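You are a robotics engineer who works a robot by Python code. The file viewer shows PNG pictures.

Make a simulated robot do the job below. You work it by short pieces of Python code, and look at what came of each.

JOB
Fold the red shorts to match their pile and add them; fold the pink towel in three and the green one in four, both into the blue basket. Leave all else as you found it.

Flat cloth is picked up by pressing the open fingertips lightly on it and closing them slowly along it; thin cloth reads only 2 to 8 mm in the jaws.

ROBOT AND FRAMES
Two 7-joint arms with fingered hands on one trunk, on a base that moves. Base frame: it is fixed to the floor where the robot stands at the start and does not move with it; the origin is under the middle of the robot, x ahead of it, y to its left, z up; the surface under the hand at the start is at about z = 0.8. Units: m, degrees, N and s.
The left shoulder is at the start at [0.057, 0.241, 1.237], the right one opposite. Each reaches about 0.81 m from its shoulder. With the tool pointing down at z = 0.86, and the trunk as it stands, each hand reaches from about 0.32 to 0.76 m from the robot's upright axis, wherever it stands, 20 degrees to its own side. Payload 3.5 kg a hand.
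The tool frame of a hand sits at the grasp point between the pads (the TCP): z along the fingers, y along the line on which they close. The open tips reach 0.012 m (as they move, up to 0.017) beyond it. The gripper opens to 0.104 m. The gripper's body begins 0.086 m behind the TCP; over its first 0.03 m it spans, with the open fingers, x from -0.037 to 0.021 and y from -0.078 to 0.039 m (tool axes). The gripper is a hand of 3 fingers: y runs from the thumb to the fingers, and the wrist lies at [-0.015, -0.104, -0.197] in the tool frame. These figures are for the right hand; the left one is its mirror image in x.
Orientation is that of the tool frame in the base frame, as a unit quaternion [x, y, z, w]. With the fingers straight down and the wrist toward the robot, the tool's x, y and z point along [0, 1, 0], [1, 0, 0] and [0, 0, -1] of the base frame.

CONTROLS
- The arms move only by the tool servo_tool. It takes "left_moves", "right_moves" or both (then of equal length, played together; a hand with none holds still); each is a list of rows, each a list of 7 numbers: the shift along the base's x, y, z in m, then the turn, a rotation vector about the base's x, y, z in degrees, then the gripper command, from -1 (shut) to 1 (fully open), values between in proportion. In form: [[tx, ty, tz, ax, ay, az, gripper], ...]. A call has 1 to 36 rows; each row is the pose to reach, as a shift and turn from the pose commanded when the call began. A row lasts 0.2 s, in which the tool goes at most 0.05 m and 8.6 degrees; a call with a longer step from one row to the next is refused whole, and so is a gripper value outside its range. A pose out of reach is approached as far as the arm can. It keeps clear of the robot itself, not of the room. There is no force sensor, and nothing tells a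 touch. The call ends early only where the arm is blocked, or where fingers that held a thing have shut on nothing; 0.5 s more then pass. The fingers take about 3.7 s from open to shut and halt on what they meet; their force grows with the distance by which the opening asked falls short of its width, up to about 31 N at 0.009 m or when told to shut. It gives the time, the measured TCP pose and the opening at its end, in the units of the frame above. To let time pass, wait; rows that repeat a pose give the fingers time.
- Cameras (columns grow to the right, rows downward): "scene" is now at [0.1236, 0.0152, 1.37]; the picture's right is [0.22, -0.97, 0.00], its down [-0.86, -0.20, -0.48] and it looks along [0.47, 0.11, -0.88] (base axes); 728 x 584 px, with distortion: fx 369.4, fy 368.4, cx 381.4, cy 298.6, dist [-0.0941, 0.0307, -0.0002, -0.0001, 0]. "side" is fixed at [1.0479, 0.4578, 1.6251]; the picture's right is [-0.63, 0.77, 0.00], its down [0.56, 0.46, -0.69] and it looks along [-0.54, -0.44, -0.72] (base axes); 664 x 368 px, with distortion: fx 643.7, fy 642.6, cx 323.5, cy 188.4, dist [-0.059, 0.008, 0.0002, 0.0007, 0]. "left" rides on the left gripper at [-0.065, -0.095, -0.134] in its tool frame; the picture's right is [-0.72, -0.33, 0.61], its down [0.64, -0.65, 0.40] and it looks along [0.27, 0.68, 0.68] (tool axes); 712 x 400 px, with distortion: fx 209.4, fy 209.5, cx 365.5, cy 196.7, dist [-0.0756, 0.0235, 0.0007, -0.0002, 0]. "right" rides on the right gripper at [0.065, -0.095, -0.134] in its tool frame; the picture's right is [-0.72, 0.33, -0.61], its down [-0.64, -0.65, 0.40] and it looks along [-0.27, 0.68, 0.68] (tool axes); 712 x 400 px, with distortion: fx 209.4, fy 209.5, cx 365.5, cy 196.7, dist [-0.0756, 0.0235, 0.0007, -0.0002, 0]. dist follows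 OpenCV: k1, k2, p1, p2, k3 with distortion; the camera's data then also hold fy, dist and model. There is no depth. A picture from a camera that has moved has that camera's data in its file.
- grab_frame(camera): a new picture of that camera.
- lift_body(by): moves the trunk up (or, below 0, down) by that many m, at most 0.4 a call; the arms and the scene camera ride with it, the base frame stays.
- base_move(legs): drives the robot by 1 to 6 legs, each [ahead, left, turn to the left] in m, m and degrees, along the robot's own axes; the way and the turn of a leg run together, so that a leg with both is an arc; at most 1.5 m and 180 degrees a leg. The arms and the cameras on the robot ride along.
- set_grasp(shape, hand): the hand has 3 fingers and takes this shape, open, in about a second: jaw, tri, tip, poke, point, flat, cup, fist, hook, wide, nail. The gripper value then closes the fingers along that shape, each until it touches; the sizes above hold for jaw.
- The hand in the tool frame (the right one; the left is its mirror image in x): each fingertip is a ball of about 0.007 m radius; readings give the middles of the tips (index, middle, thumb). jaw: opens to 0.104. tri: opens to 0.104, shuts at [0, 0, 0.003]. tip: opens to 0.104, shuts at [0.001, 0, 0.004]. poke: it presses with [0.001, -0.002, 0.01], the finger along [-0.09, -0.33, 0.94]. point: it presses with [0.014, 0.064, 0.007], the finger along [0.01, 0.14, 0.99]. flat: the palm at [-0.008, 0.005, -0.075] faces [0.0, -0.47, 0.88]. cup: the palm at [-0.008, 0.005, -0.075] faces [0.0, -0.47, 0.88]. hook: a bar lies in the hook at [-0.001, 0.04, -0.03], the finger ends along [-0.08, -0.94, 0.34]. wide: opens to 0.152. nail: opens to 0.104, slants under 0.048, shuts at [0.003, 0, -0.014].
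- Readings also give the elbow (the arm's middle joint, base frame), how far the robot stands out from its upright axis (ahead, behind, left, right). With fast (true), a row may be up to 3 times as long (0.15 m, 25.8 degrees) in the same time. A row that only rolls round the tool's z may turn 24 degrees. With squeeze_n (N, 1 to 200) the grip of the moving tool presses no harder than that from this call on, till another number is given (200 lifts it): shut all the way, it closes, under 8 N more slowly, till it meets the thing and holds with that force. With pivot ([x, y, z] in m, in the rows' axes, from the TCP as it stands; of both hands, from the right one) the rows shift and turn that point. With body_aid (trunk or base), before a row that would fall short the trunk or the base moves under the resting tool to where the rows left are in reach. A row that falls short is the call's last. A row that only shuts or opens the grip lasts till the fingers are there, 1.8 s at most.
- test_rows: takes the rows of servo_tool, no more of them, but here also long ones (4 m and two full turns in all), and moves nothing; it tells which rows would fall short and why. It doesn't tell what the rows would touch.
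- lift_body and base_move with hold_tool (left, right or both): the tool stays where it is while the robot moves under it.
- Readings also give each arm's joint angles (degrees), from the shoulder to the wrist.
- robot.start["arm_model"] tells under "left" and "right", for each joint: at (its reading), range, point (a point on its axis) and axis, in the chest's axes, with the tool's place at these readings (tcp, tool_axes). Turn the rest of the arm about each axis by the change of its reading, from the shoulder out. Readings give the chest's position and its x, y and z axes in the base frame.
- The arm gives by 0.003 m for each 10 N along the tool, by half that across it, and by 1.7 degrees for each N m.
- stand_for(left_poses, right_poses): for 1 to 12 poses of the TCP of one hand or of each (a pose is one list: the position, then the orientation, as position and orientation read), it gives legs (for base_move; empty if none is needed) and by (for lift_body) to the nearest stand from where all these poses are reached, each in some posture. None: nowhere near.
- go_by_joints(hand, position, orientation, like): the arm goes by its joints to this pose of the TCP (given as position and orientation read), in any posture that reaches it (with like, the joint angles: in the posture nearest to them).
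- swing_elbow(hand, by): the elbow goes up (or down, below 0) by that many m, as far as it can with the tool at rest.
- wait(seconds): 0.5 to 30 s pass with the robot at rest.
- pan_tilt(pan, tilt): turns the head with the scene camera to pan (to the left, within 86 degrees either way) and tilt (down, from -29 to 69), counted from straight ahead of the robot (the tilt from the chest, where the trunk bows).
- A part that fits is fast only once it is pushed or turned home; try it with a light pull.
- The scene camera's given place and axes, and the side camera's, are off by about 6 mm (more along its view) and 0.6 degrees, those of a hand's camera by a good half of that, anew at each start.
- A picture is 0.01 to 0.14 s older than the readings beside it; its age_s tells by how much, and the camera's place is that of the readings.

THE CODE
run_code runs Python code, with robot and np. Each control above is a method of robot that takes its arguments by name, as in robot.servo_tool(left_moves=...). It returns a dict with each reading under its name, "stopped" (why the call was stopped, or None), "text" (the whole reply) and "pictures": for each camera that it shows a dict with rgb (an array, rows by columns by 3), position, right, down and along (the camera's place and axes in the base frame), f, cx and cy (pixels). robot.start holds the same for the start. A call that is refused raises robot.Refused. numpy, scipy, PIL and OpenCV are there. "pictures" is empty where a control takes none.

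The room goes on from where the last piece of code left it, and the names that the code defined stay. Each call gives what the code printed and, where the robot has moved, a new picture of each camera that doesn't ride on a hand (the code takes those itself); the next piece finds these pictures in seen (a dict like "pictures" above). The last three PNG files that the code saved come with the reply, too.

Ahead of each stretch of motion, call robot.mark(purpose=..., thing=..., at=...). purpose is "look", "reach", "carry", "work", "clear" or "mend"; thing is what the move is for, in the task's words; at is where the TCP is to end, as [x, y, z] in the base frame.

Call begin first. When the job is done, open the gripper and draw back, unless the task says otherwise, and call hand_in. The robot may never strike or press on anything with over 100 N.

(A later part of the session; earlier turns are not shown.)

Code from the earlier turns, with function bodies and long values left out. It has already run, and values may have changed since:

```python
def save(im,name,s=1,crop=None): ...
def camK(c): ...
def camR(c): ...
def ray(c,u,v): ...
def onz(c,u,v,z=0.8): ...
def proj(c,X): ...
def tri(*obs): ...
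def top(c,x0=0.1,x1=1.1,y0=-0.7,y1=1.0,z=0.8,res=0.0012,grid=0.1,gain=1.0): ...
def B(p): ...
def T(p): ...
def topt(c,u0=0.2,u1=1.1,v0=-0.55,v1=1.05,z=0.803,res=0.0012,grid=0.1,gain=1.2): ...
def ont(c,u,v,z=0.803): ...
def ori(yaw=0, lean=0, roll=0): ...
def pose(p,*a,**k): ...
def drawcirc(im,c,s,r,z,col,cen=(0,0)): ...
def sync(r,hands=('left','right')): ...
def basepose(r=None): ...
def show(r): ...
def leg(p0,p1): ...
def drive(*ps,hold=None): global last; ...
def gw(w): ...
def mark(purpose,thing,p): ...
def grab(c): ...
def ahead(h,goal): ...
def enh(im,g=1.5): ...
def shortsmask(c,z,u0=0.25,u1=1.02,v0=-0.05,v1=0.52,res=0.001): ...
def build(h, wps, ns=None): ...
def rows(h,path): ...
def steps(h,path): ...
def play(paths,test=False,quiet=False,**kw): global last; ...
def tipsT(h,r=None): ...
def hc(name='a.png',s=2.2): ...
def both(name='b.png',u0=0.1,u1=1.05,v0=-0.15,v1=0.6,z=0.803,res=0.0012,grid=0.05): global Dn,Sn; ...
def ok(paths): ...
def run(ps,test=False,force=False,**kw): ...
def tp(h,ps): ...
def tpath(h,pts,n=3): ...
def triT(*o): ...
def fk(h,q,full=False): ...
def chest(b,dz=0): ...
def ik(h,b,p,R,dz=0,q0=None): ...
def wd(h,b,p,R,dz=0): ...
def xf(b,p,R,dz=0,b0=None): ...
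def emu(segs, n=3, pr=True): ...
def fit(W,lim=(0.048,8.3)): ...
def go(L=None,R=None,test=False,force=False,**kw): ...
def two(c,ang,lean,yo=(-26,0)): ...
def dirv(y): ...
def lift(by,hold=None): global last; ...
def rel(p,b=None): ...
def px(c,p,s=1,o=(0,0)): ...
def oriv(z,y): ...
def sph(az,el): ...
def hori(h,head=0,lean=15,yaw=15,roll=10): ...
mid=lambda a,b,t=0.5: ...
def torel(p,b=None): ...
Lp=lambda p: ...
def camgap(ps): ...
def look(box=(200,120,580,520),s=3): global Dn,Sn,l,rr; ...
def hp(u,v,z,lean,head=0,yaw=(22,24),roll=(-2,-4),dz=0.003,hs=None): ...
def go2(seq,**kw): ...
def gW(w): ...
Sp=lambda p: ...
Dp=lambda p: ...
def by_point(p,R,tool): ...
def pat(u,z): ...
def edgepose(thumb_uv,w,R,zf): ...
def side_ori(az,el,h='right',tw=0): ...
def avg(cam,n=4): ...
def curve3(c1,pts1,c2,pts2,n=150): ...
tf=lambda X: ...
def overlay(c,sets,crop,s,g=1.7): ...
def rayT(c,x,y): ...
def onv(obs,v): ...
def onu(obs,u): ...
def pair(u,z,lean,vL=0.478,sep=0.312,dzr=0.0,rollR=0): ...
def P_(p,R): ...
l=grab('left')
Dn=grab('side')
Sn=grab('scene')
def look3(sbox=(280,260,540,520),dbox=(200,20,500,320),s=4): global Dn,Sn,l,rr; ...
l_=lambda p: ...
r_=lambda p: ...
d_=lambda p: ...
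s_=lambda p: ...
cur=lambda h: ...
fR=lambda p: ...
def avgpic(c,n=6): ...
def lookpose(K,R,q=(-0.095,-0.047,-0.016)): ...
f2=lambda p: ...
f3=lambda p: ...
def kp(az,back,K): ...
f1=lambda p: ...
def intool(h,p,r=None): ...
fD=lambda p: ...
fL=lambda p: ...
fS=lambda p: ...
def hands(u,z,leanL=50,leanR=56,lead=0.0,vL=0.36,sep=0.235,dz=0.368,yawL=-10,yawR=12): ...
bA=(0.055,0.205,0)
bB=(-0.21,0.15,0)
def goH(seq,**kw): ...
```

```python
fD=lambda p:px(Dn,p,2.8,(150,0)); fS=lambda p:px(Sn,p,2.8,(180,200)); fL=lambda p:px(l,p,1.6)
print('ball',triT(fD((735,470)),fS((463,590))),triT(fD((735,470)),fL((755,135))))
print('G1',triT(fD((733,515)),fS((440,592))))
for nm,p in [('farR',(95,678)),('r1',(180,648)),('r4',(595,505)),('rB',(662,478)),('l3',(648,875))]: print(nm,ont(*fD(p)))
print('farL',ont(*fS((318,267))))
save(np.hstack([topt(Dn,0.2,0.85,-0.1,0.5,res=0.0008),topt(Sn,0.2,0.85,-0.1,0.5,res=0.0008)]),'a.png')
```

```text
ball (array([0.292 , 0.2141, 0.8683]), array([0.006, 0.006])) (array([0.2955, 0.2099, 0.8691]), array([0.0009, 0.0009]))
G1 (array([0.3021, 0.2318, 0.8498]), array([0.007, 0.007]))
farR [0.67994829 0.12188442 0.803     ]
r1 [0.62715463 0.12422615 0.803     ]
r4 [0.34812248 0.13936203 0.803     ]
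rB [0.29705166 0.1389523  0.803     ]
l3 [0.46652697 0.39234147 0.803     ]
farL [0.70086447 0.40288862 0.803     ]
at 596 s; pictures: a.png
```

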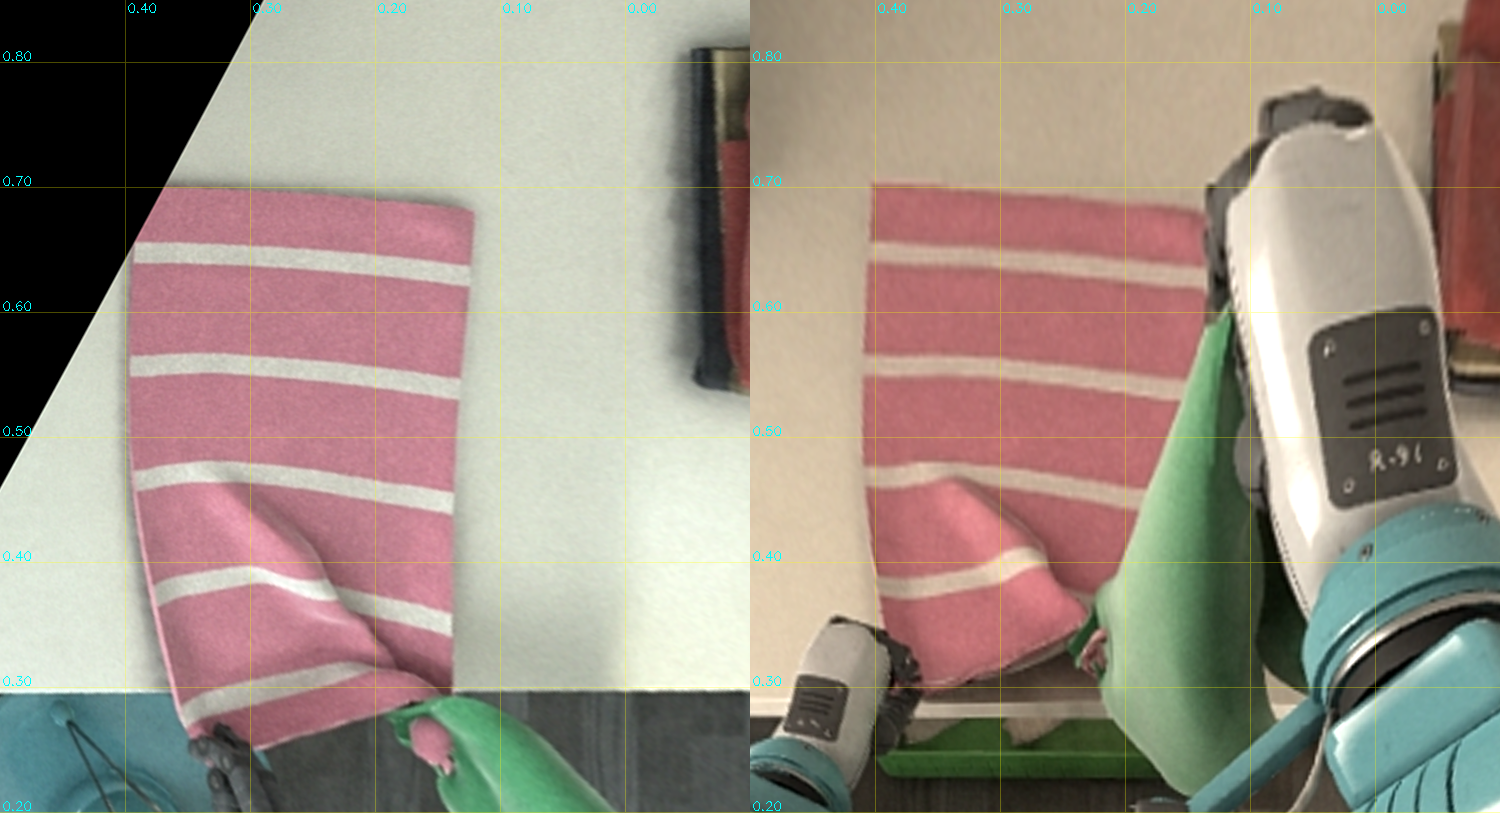

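```python
mark('clear','pink towel',(0.27,0.46,0.95))
Lw=[((0.268,0.367,0.819),ori(-8,26,0),None,4),((0.258,0.369,0.82),None,gw(0.04),4),((0.225,0.385,0.84),None,None,3),((0.24,0.44,0.92),ori(-35,25,-25),None,6),((0.28,0.47,0.97),side_ori(-80,-35,'left'),None,6)]
Rw=[((0.215,0.115,1.165),None,None,4),((0.23,0.125,1.168),ori(18,50,0),None,4),((0.25,0.15,1.172),ori(26,52,0),None,3),((0.30,0.225,1.175),ori(42,54,0),None,6),((0.335,0.275,1.165),ori(55,55,0),None,6)]
ps=fit({'left':Lw,'right':Rw}); print(camgap(ps))
if run(ps,test=True):
    r=run(ps)
    look3((180,200,540,560),(280,0,560,300),3.2)
```

```text
0.331
{'left': (np.float64(0.0188), np.float64(7.65)), 'right': (np.float64(0.0166), np.float64(2.75))} every row is in reach
t 602.0 stopped None base [-0.212  0.146 -0.1  ] chest [-0.197  0.148  1.348]
  left [0.2798 0.4707 0.9697] w 0.0372 q [57.5, 65.9, -98.1, 78.7, 26.5, 22.0, 110.9] elb [-0.06  0.65  1.26]
  right [0.335  0.2753 1.1652] w 0.0008 q [55.9, 15.9, -68.6, 86.6, -7.1, -8.1, 61.1] elb [ 0.07 -0.15  1.18]
at 605 s; pictures: scene, side, b.png, a.png, c.png
```

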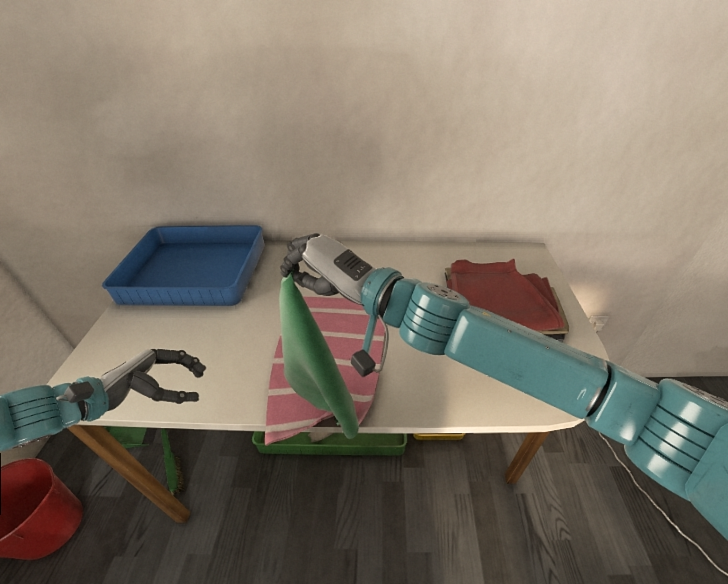

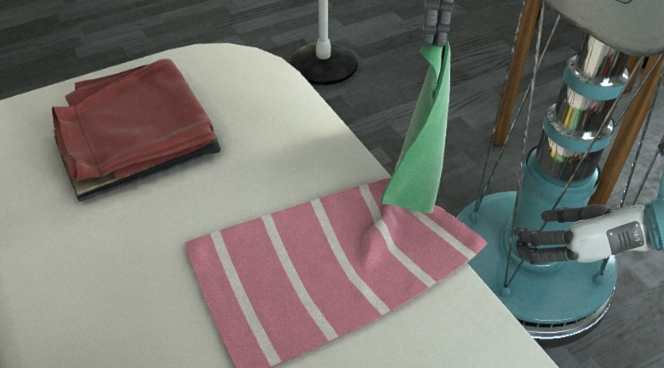

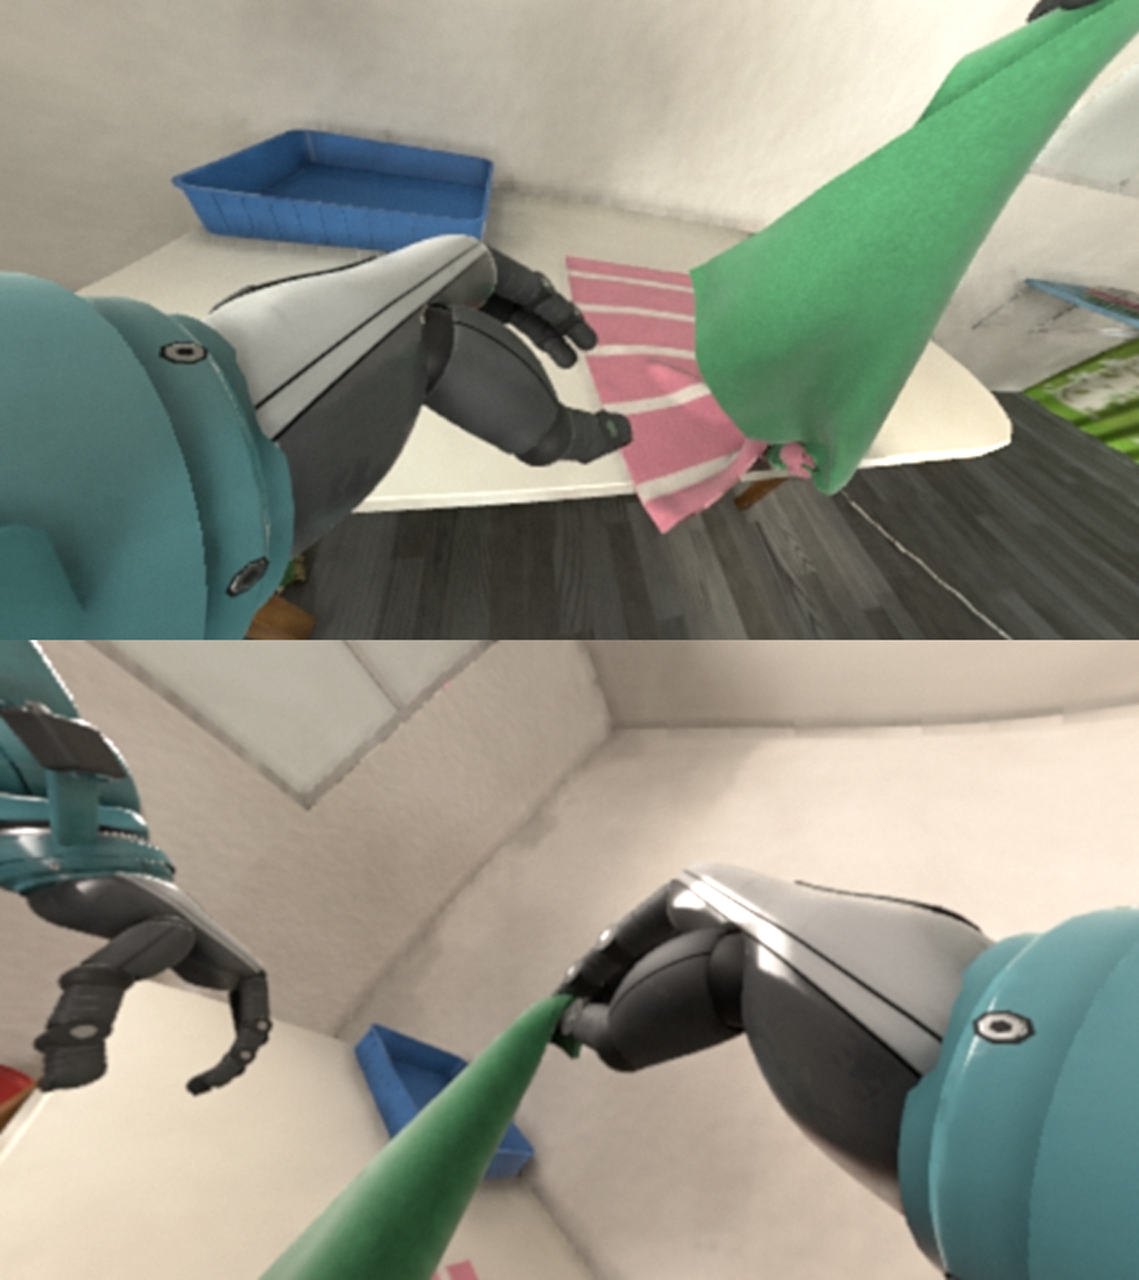

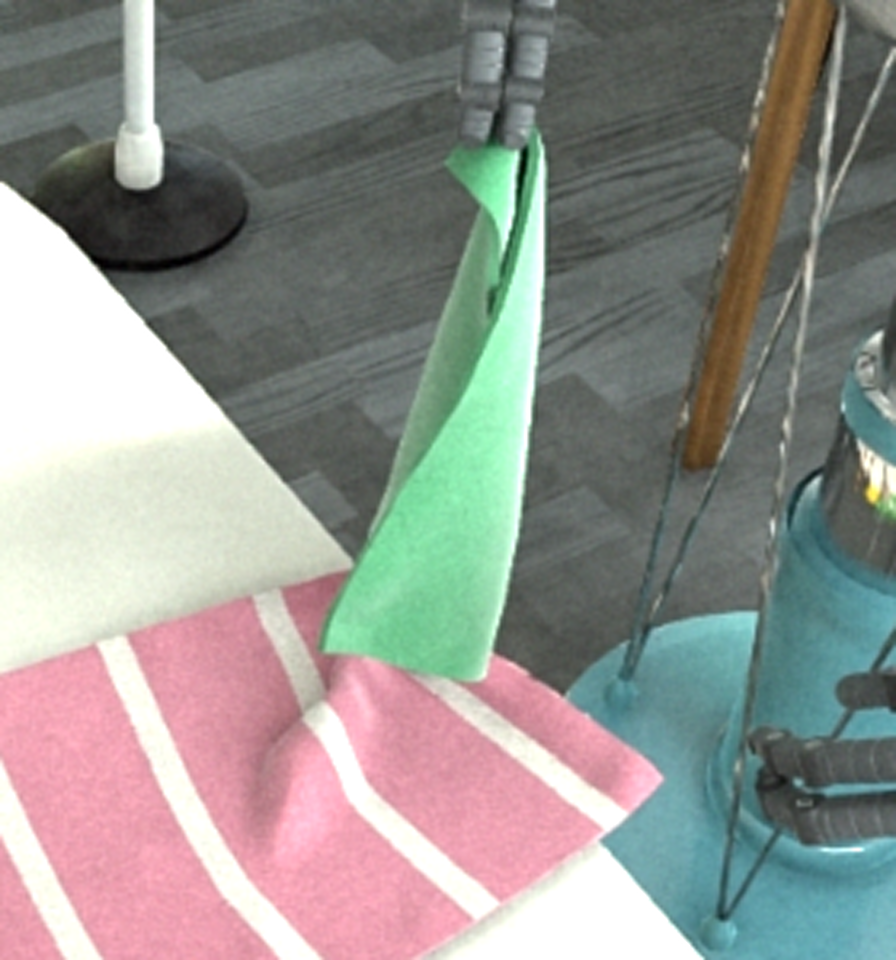

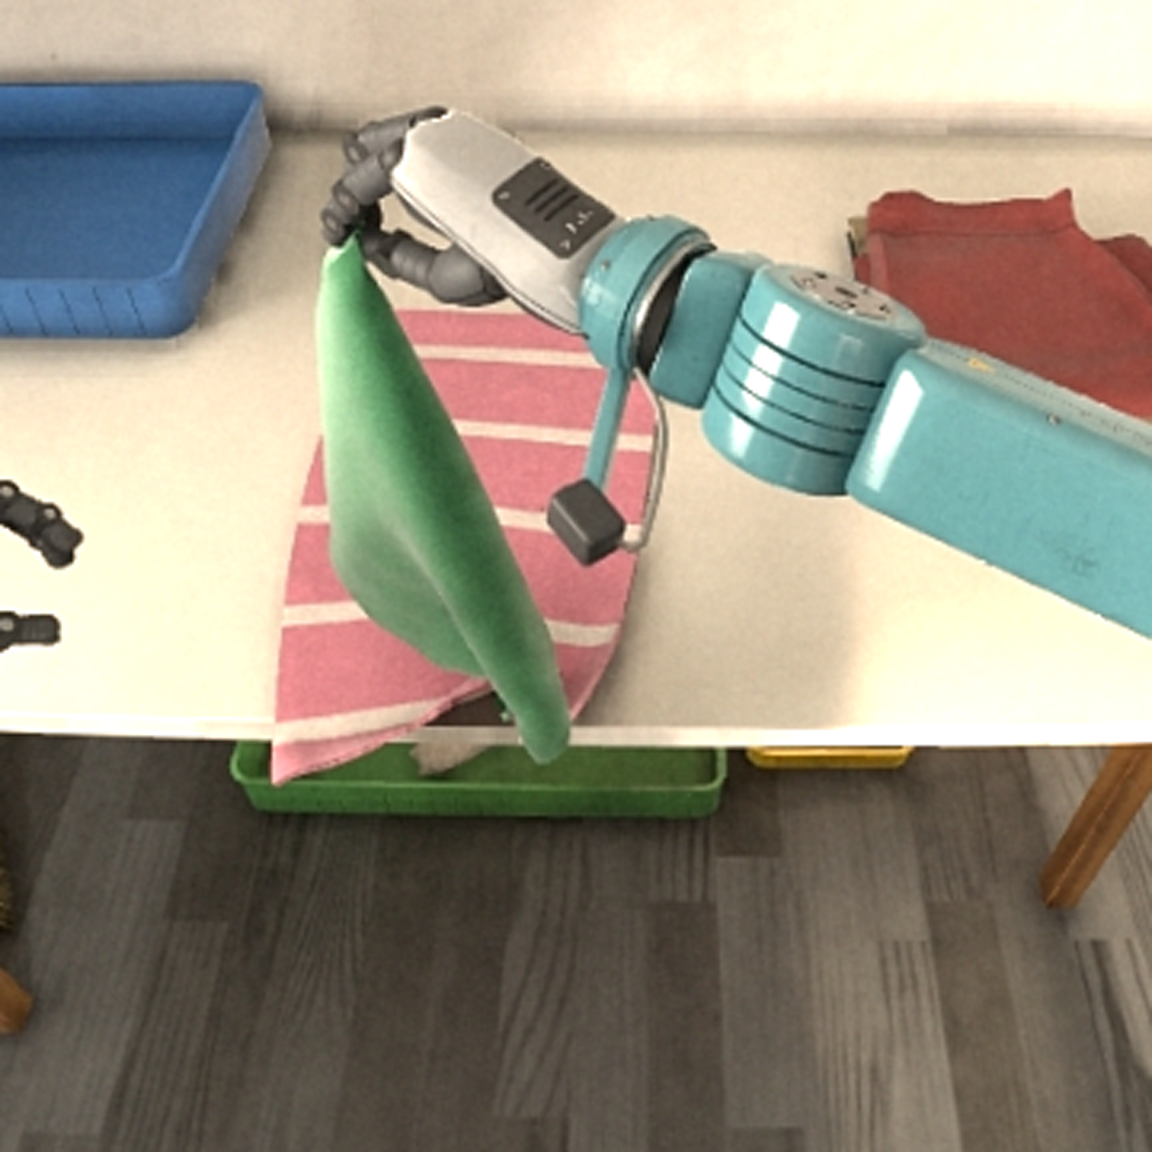

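```python
fD=lambda p:px(Dn,p,3.2,(280,0)); fS=lambda p:px(Sn,p,3.2,(180,200)); fL=lambda p:px(l,p,1.6)
print('G2',triT(fD((322,650)),fL((692,270))))
curve3(fD,[(335,605),(360,560),(400,490),(445,420),(480,355)],fL,[(692,270),(750,238),(820,185),(870,155),(930,118),(1000,70)])
curve3(fD,[(360,656),(410,668),(450,680),(485,680)],fL,[(692,270),(696,320),(700,365),(720,410),(750,438)])
print('knot',triT(fL((795,460)),fS((515,712))))
print('A',triT(fD((662,778)),fS((275,783))))
save(enh(Dn['rgb'],1.2),'a.png',8,(365,30,475,230))
save(enh(l['rgb'],1.2),'b.png',5,(400,60,660,330))
```

```text
G2 (array([0.4367, 0.3255, 0.9584]), array([0.0054, 0.0054]))
(335, 605) -> [719. 255.] [0.4272 0.3163 0.9812] [0.0001 0.0001]
(360, 560) -> [739. 244.] [0.4143 0.3134 1.0006] [0.0002 0.0002]
(400, 490) -> [769. 223.] [0.3958 0.3116 1.0312] [0.0005 0.0005]
(445, 420) -> [809. 193.] [0.3772 0.312  1.064 ] [0.0004 0.0004]
(480, 355) -> [853. 165.] [0.3612 0.3091 1.0899] [0.0001 0.0001]
(360, 656) -> [750. 438.] [0.3341 0.2175 0.8024] [0.0018 0.0018]
(410, 668) -> [694. 289.] [0.4034 0.3435 0.9544] [0. 0.]
(450, 680) -> [724. 414.] [0.3325 0.2901 0.8561] [0. 0.]
(485, 680) -> [715. 398.] [0.3331 0.3159 0.8817] [0. 0.]
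knot (array([0.2792, 0.2279, 0.8465]), array([0.0043, 0.0043]))
A (array([0.2461, 0.3725, 0.813 ]), array([0.0062, 0.0062]))
at 605 s; pictures: a.png, b.png
```

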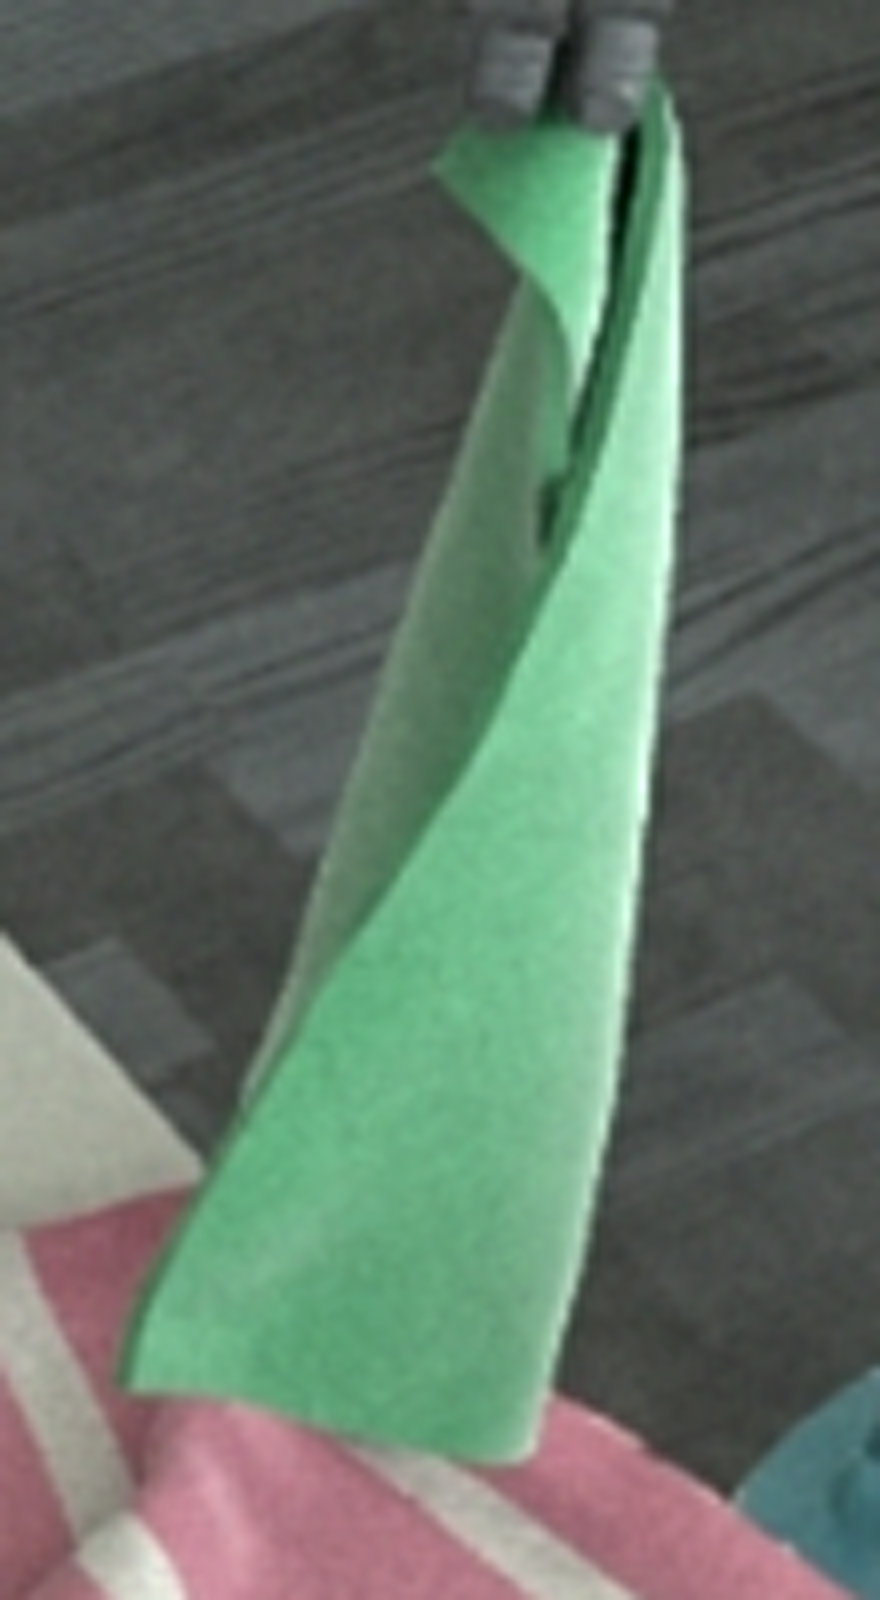

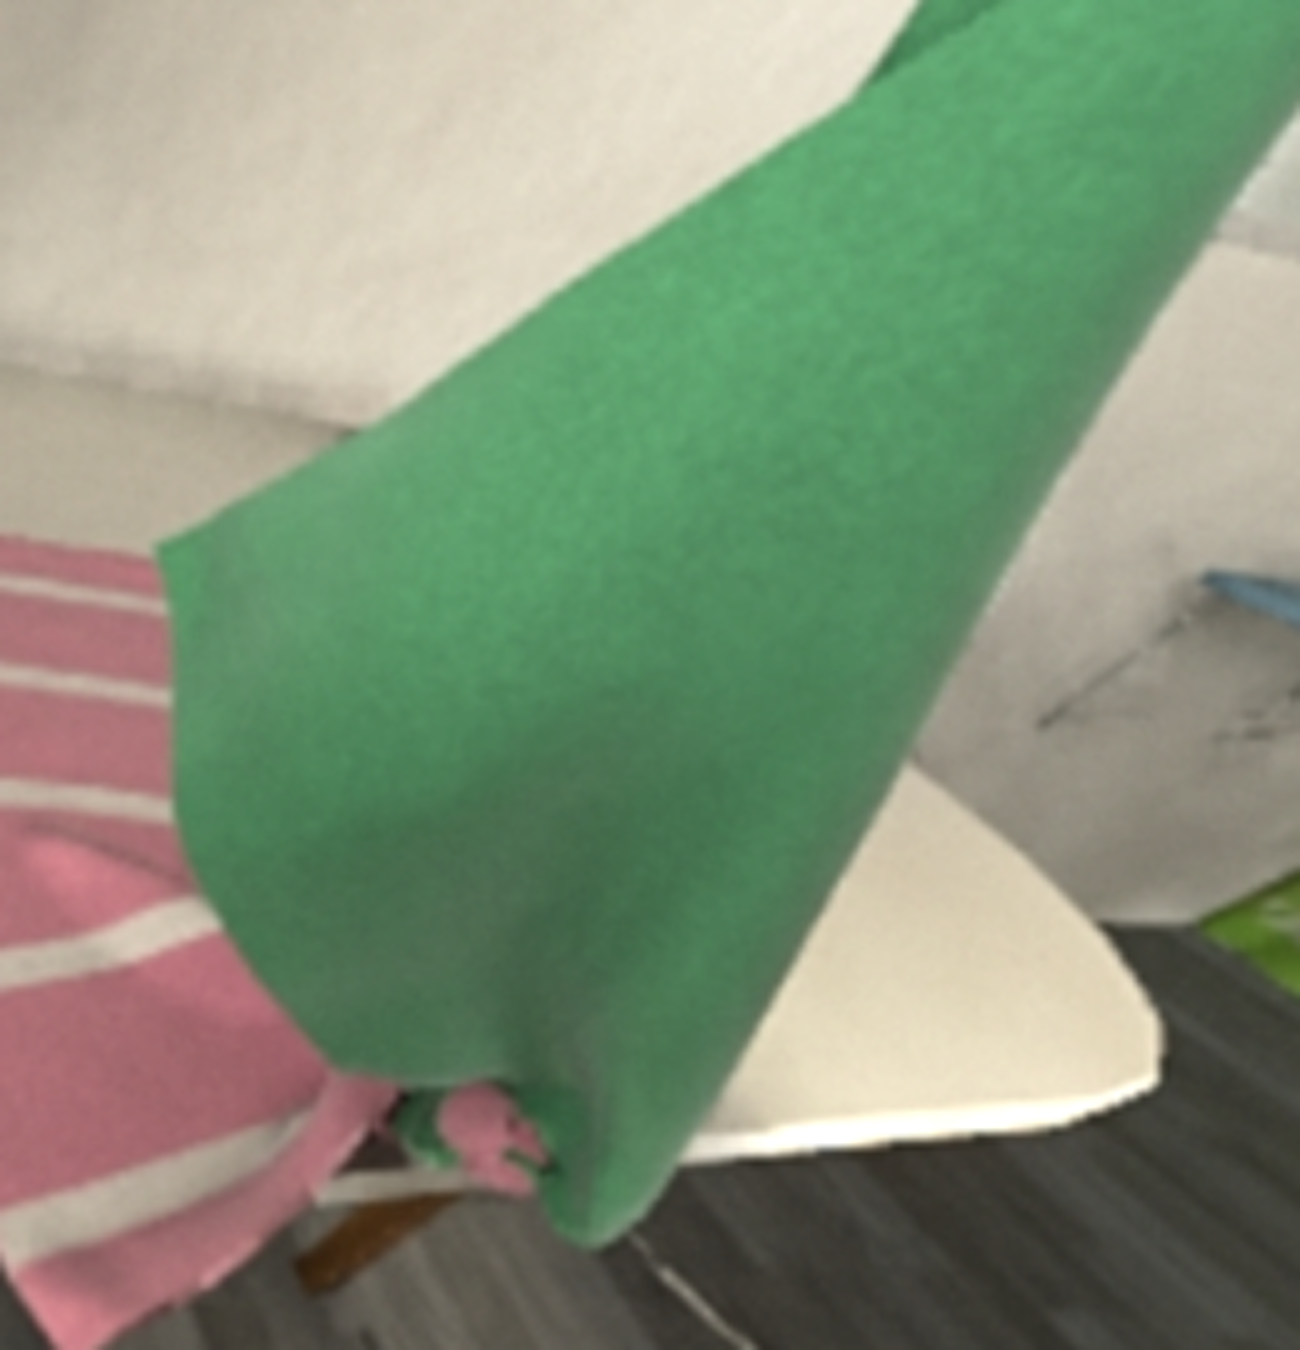

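```python
mark('reach','green towel',(0.27,0.41,0.97))
Lw=[((0.255,0.52,0.995),side_ori(-82,-30,'left'),gw(0.04),8)]
Rw=[((0.255,0.325,1.163),ori(70,55,0),None,8)]
ps=fit({'left':Lw,'right':Rw}); print(camgap(ps))
if run(ps,test=True):
    r=run(ps); last=robot.wait(seconds=1.5)
    look3((120,220,440,520),(320,0,620,300),3.2)
```

```text
0.359
{'left': (np.float64(0.0077), np.float64(0.67)), 'right': (np.float64(0.0118), np.float64(1.88))} every row is in reach
t 607.1 stopped None base [-0.212  0.146 -0.1  ] chest [-0.197  0.148  1.348]
  left [0.255  0.5203 0.995 ] w 0.0372 q [59.0, 70.8, -101.3, 73.2, 22.8, 37.3, 117.6] elb [-0.08  0.66  1.27]
  right [0.2554 0.3252 1.1633] w 0.0008 q [59.9, 15.0, -77.6, 90.1, -3.0, -1.4, 61.8] elb [ 0.08 -0.14  1.19]
at 609 s; pictures: scene, side, b.png, a.png, c.png
```

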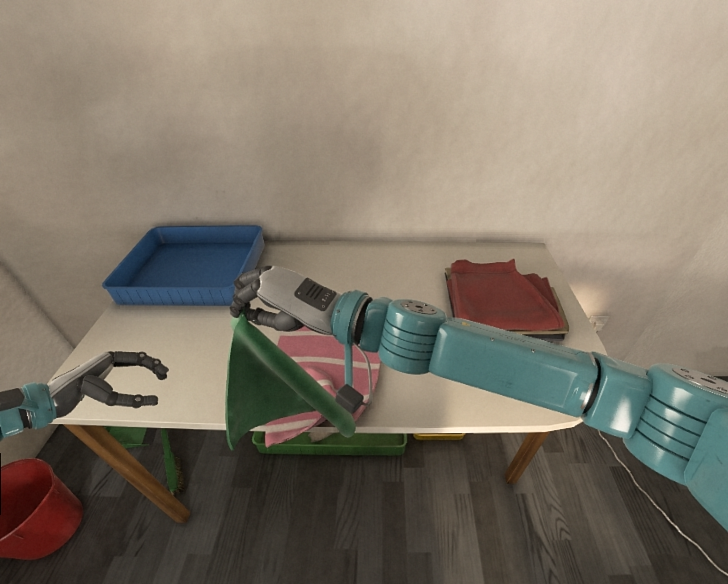

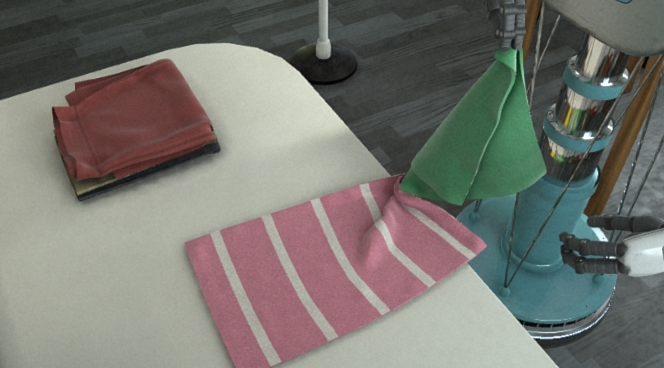

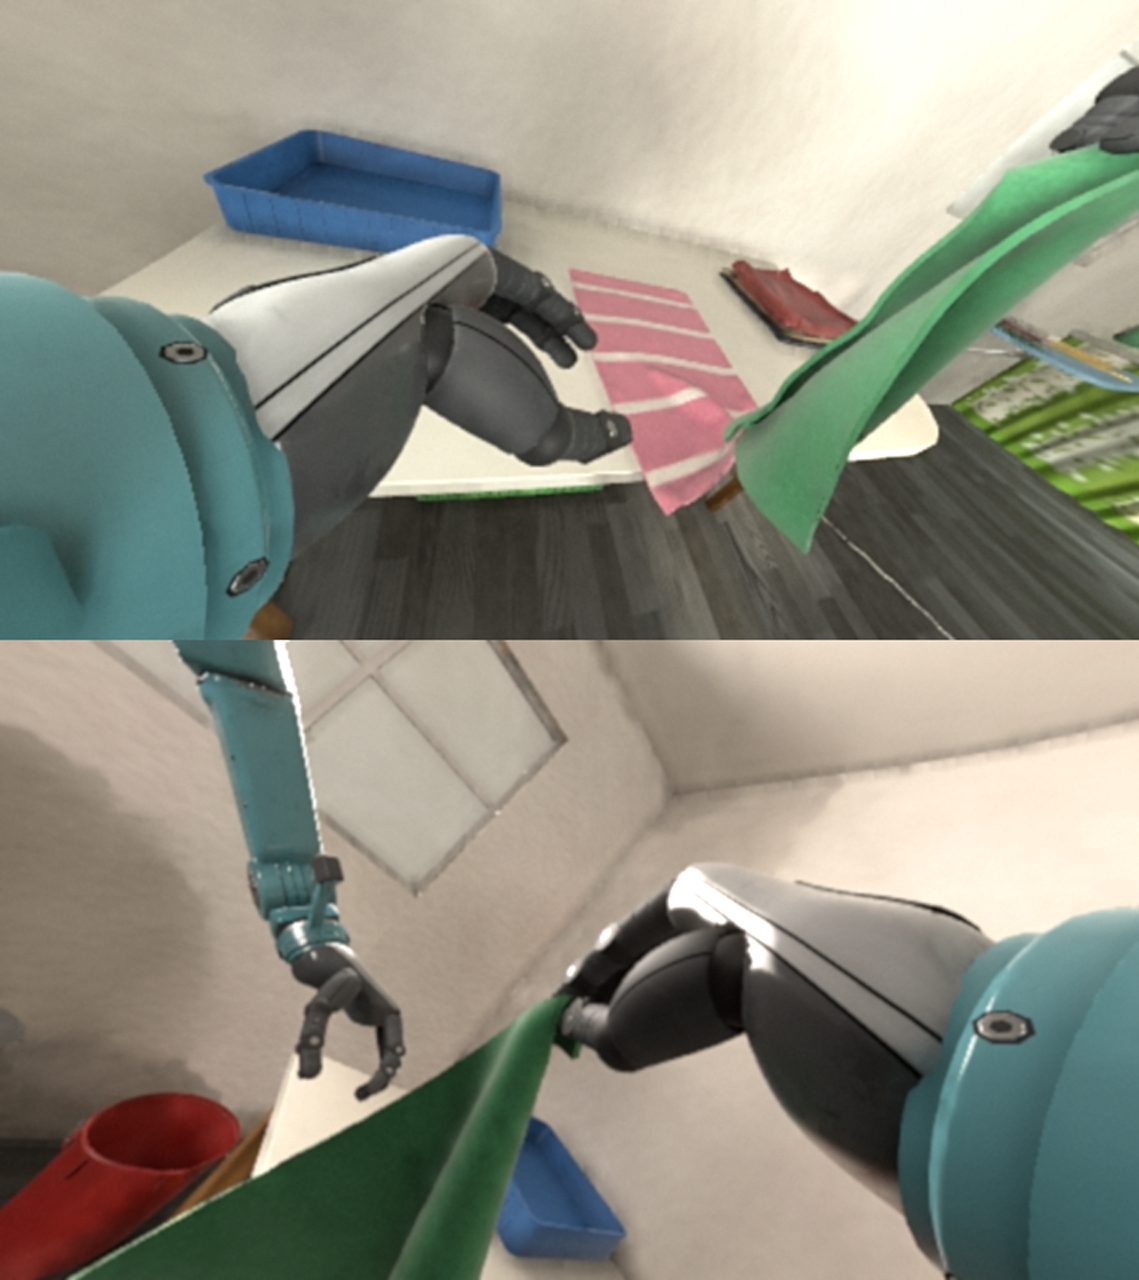

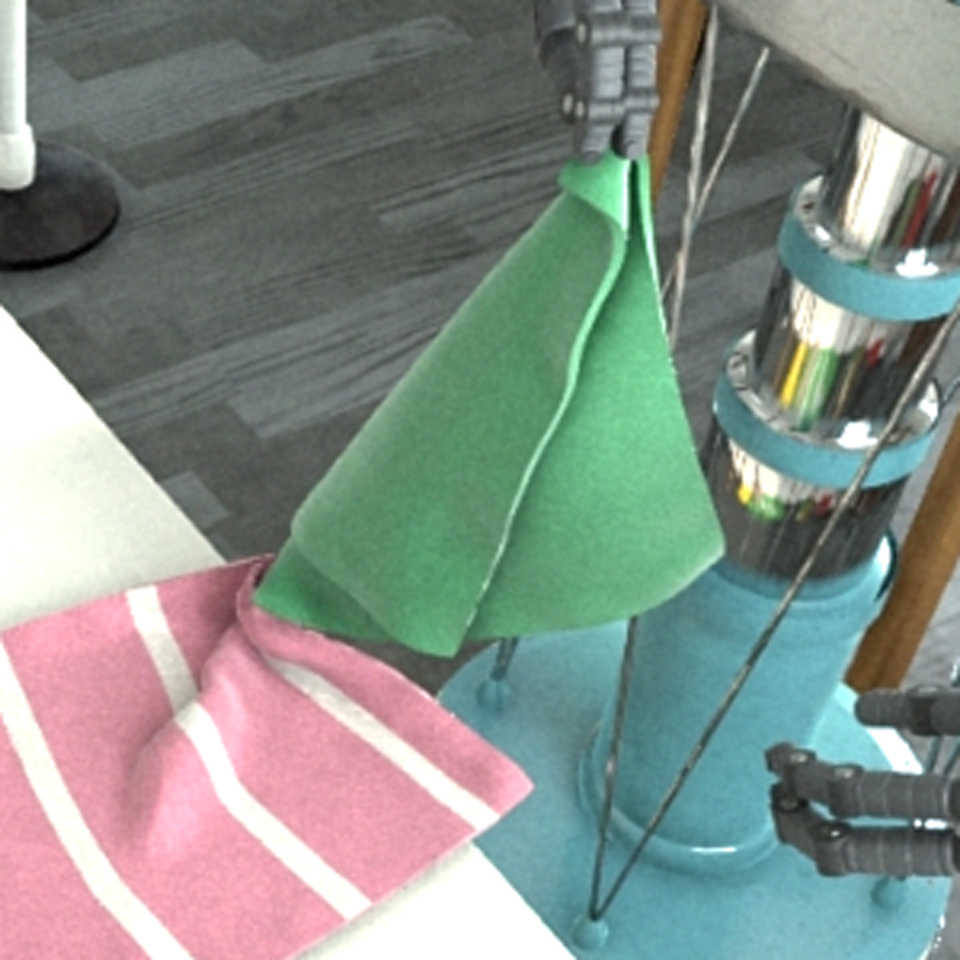

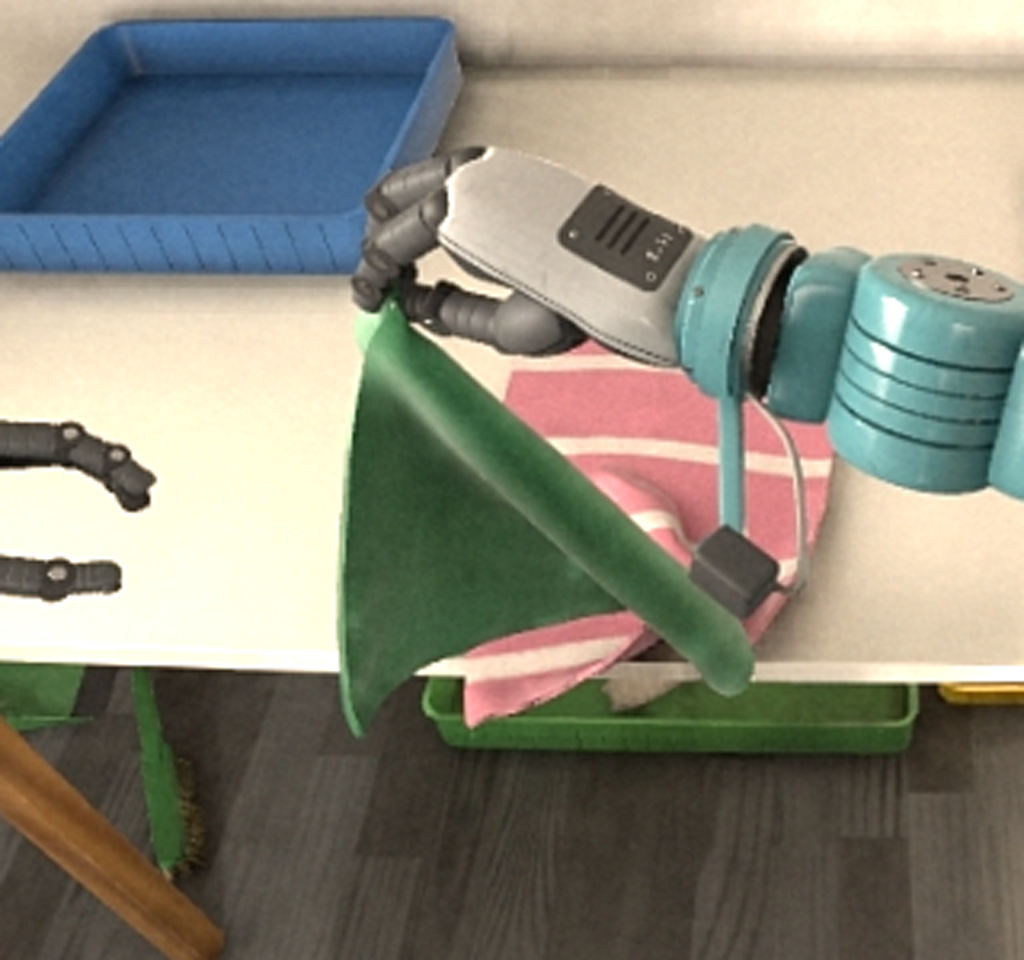

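```python
fD=lambda p:px(Dn,p,3.2,(320,0)); fS=lambda p:px(Sn,p,3.2,(120,220)); fL=lambda p:px(l,p,1.6)
print('G2',triT(fD((724,552)),fL((806,550))),triT(fD((724,552)),fS((359,737))),triT(fS((359,737)),fL((806,550))))
eU=curve3(fD,[(715,505),(703,465),(690,425),(675,375)],fS,[(359,737),(346,700),(342,640),(343,570),(348,490),(355,420)])
eB=curve3(fD,[(700,570),(680,590),(650,608),(620,620)],fL,[(806,550),(785,530),(762,505),(745,480),(738,455)])
print('G4',triT(fD((455,657)),fL((728,437))))
```

```text
G2 (array([0.1725, 0.3761, 0.943 ]), array([0.0019, 0.0019])) (array([0.17  , 0.3807, 0.9465]), array([0.0058, 0.0058])) (array([0.1696, 0.3852, 0.9468]), array([0.0029, 0.0029]))
(715, 505) -> [343. 599.] [0.2098 0.3894 1.004 ] [0. 0.]
(703, 465) -> [344. 552.] [0.2204 0.3845 1.0286] [0.0001 0.0001]
(690, 425) -> [347. 509.] [0.2295 0.3791 1.0511] [0.0001 0.0001]
(675, 375) -> [351. 455.] [0.2404 0.3725 1.0782] [0.0001 0.0001]
(700, 570) -> [795. 540.] [0.1807 0.3718 0.9336] [0.0001 0.0001]
(680, 590) -> [775. 519.] [0.1949 0.375  0.9299] [0. 0.]
(650, 608) -> [759. 501.] [0.2101 0.3732 0.9234] [0. 0.]
(620, 620) -> [749. 487.] [0.2228 0.3685 0.9173] [0. 0.]
G4 (array([0.2839, 0.3279, 0.8853]), array([0.0008, 0.0008]))
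at 609 s; pictures: none, as the robot has not moved
```

```python
pG=np.array([0.199,0.379,0.952])
for az,el in [(-20,-20),(-30,-20),(-30,-35),(-40,-25)]:
    Rq=side_ori(az,el,'left'); pre=pG+[-0.055,0.006,0.004]
    W=[((0.16,0.46,0.97),side_ori((az-82)/2,el,'left'),gw(0.04),6),(pre,Rq,gw(0.04),6),(pG,Rq,None,4)]
    print(az,el); go(L=W,test=True)
```

```text
-20 -20
{'left': (np.float64(0.0242), np.float64(5.42))} every row is in reach
-30 -20
{'left': (np.float64(0.0242), np.float64(4.64))} every row is in reach
-30 -35
{'left': (np.float64(0.0242), np.float64(4.41))} every row is in reach
-40 -25
{'left': (np.float64(0.0242), np.float64(3.6))} every row is in reach
at 609 s; pictures: scene, side
```

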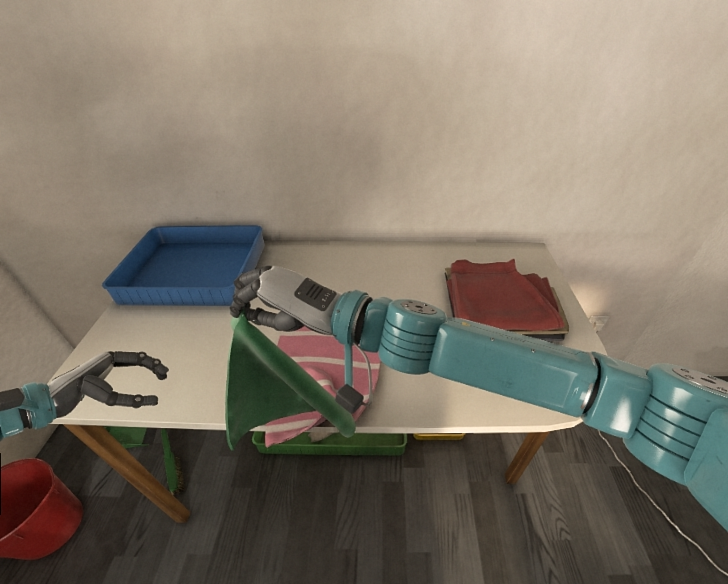

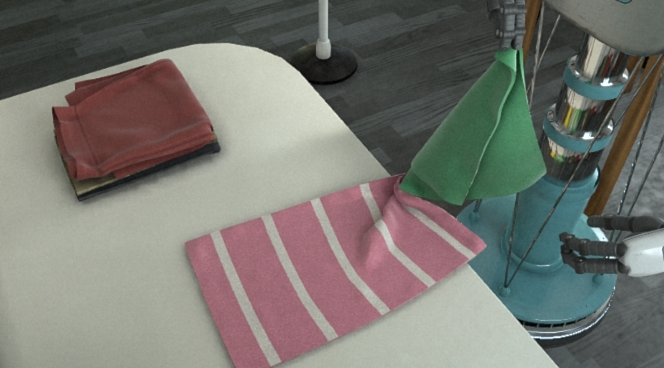

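```python
Rq=side_ori(-20,-20,'left'); pre=pG+[-0.058,0.005,0.004]
W=[((0.145,0.46,0.97),side_ori(-48,-24,'left'),gw(0.042),7),(pre,Rq,gw(0.042),6)]
r=go(L=W)
la=grab('left'); Sa=grab('scene'); Da=grab('side')
save(enh(la['rgb'],1.4),'b.png',5,(320,130,540,320))
save(enh(Sa['rgb'],1.4),'c.png',7,(170,380,300,500))
save(enh(Da['rgb'],1.3),'a.png',7,(490,110,630,230))
```

```text
t 612.1 stopped None base [-0.212  0.146 -0.1  ] chest [-0.197  0.147  1.348]
  left [0.1404 0.3844 0.9558] w 0.0428 q [15.6, 48.7, -85.4, 116.3, 125.9, 93.0, 9.9] elb [-0.12  0.6   1.13]
  right [0.2552 0.3247 1.163 ] w 0.0008 q [59.9, 15.0, -77.6, 90.2, -3.0, -1.4, 61.8] elb [ 0.08 -0.14  1.19]
at 612 s; pictures: scene, side, b.png, c.png, a.png
```

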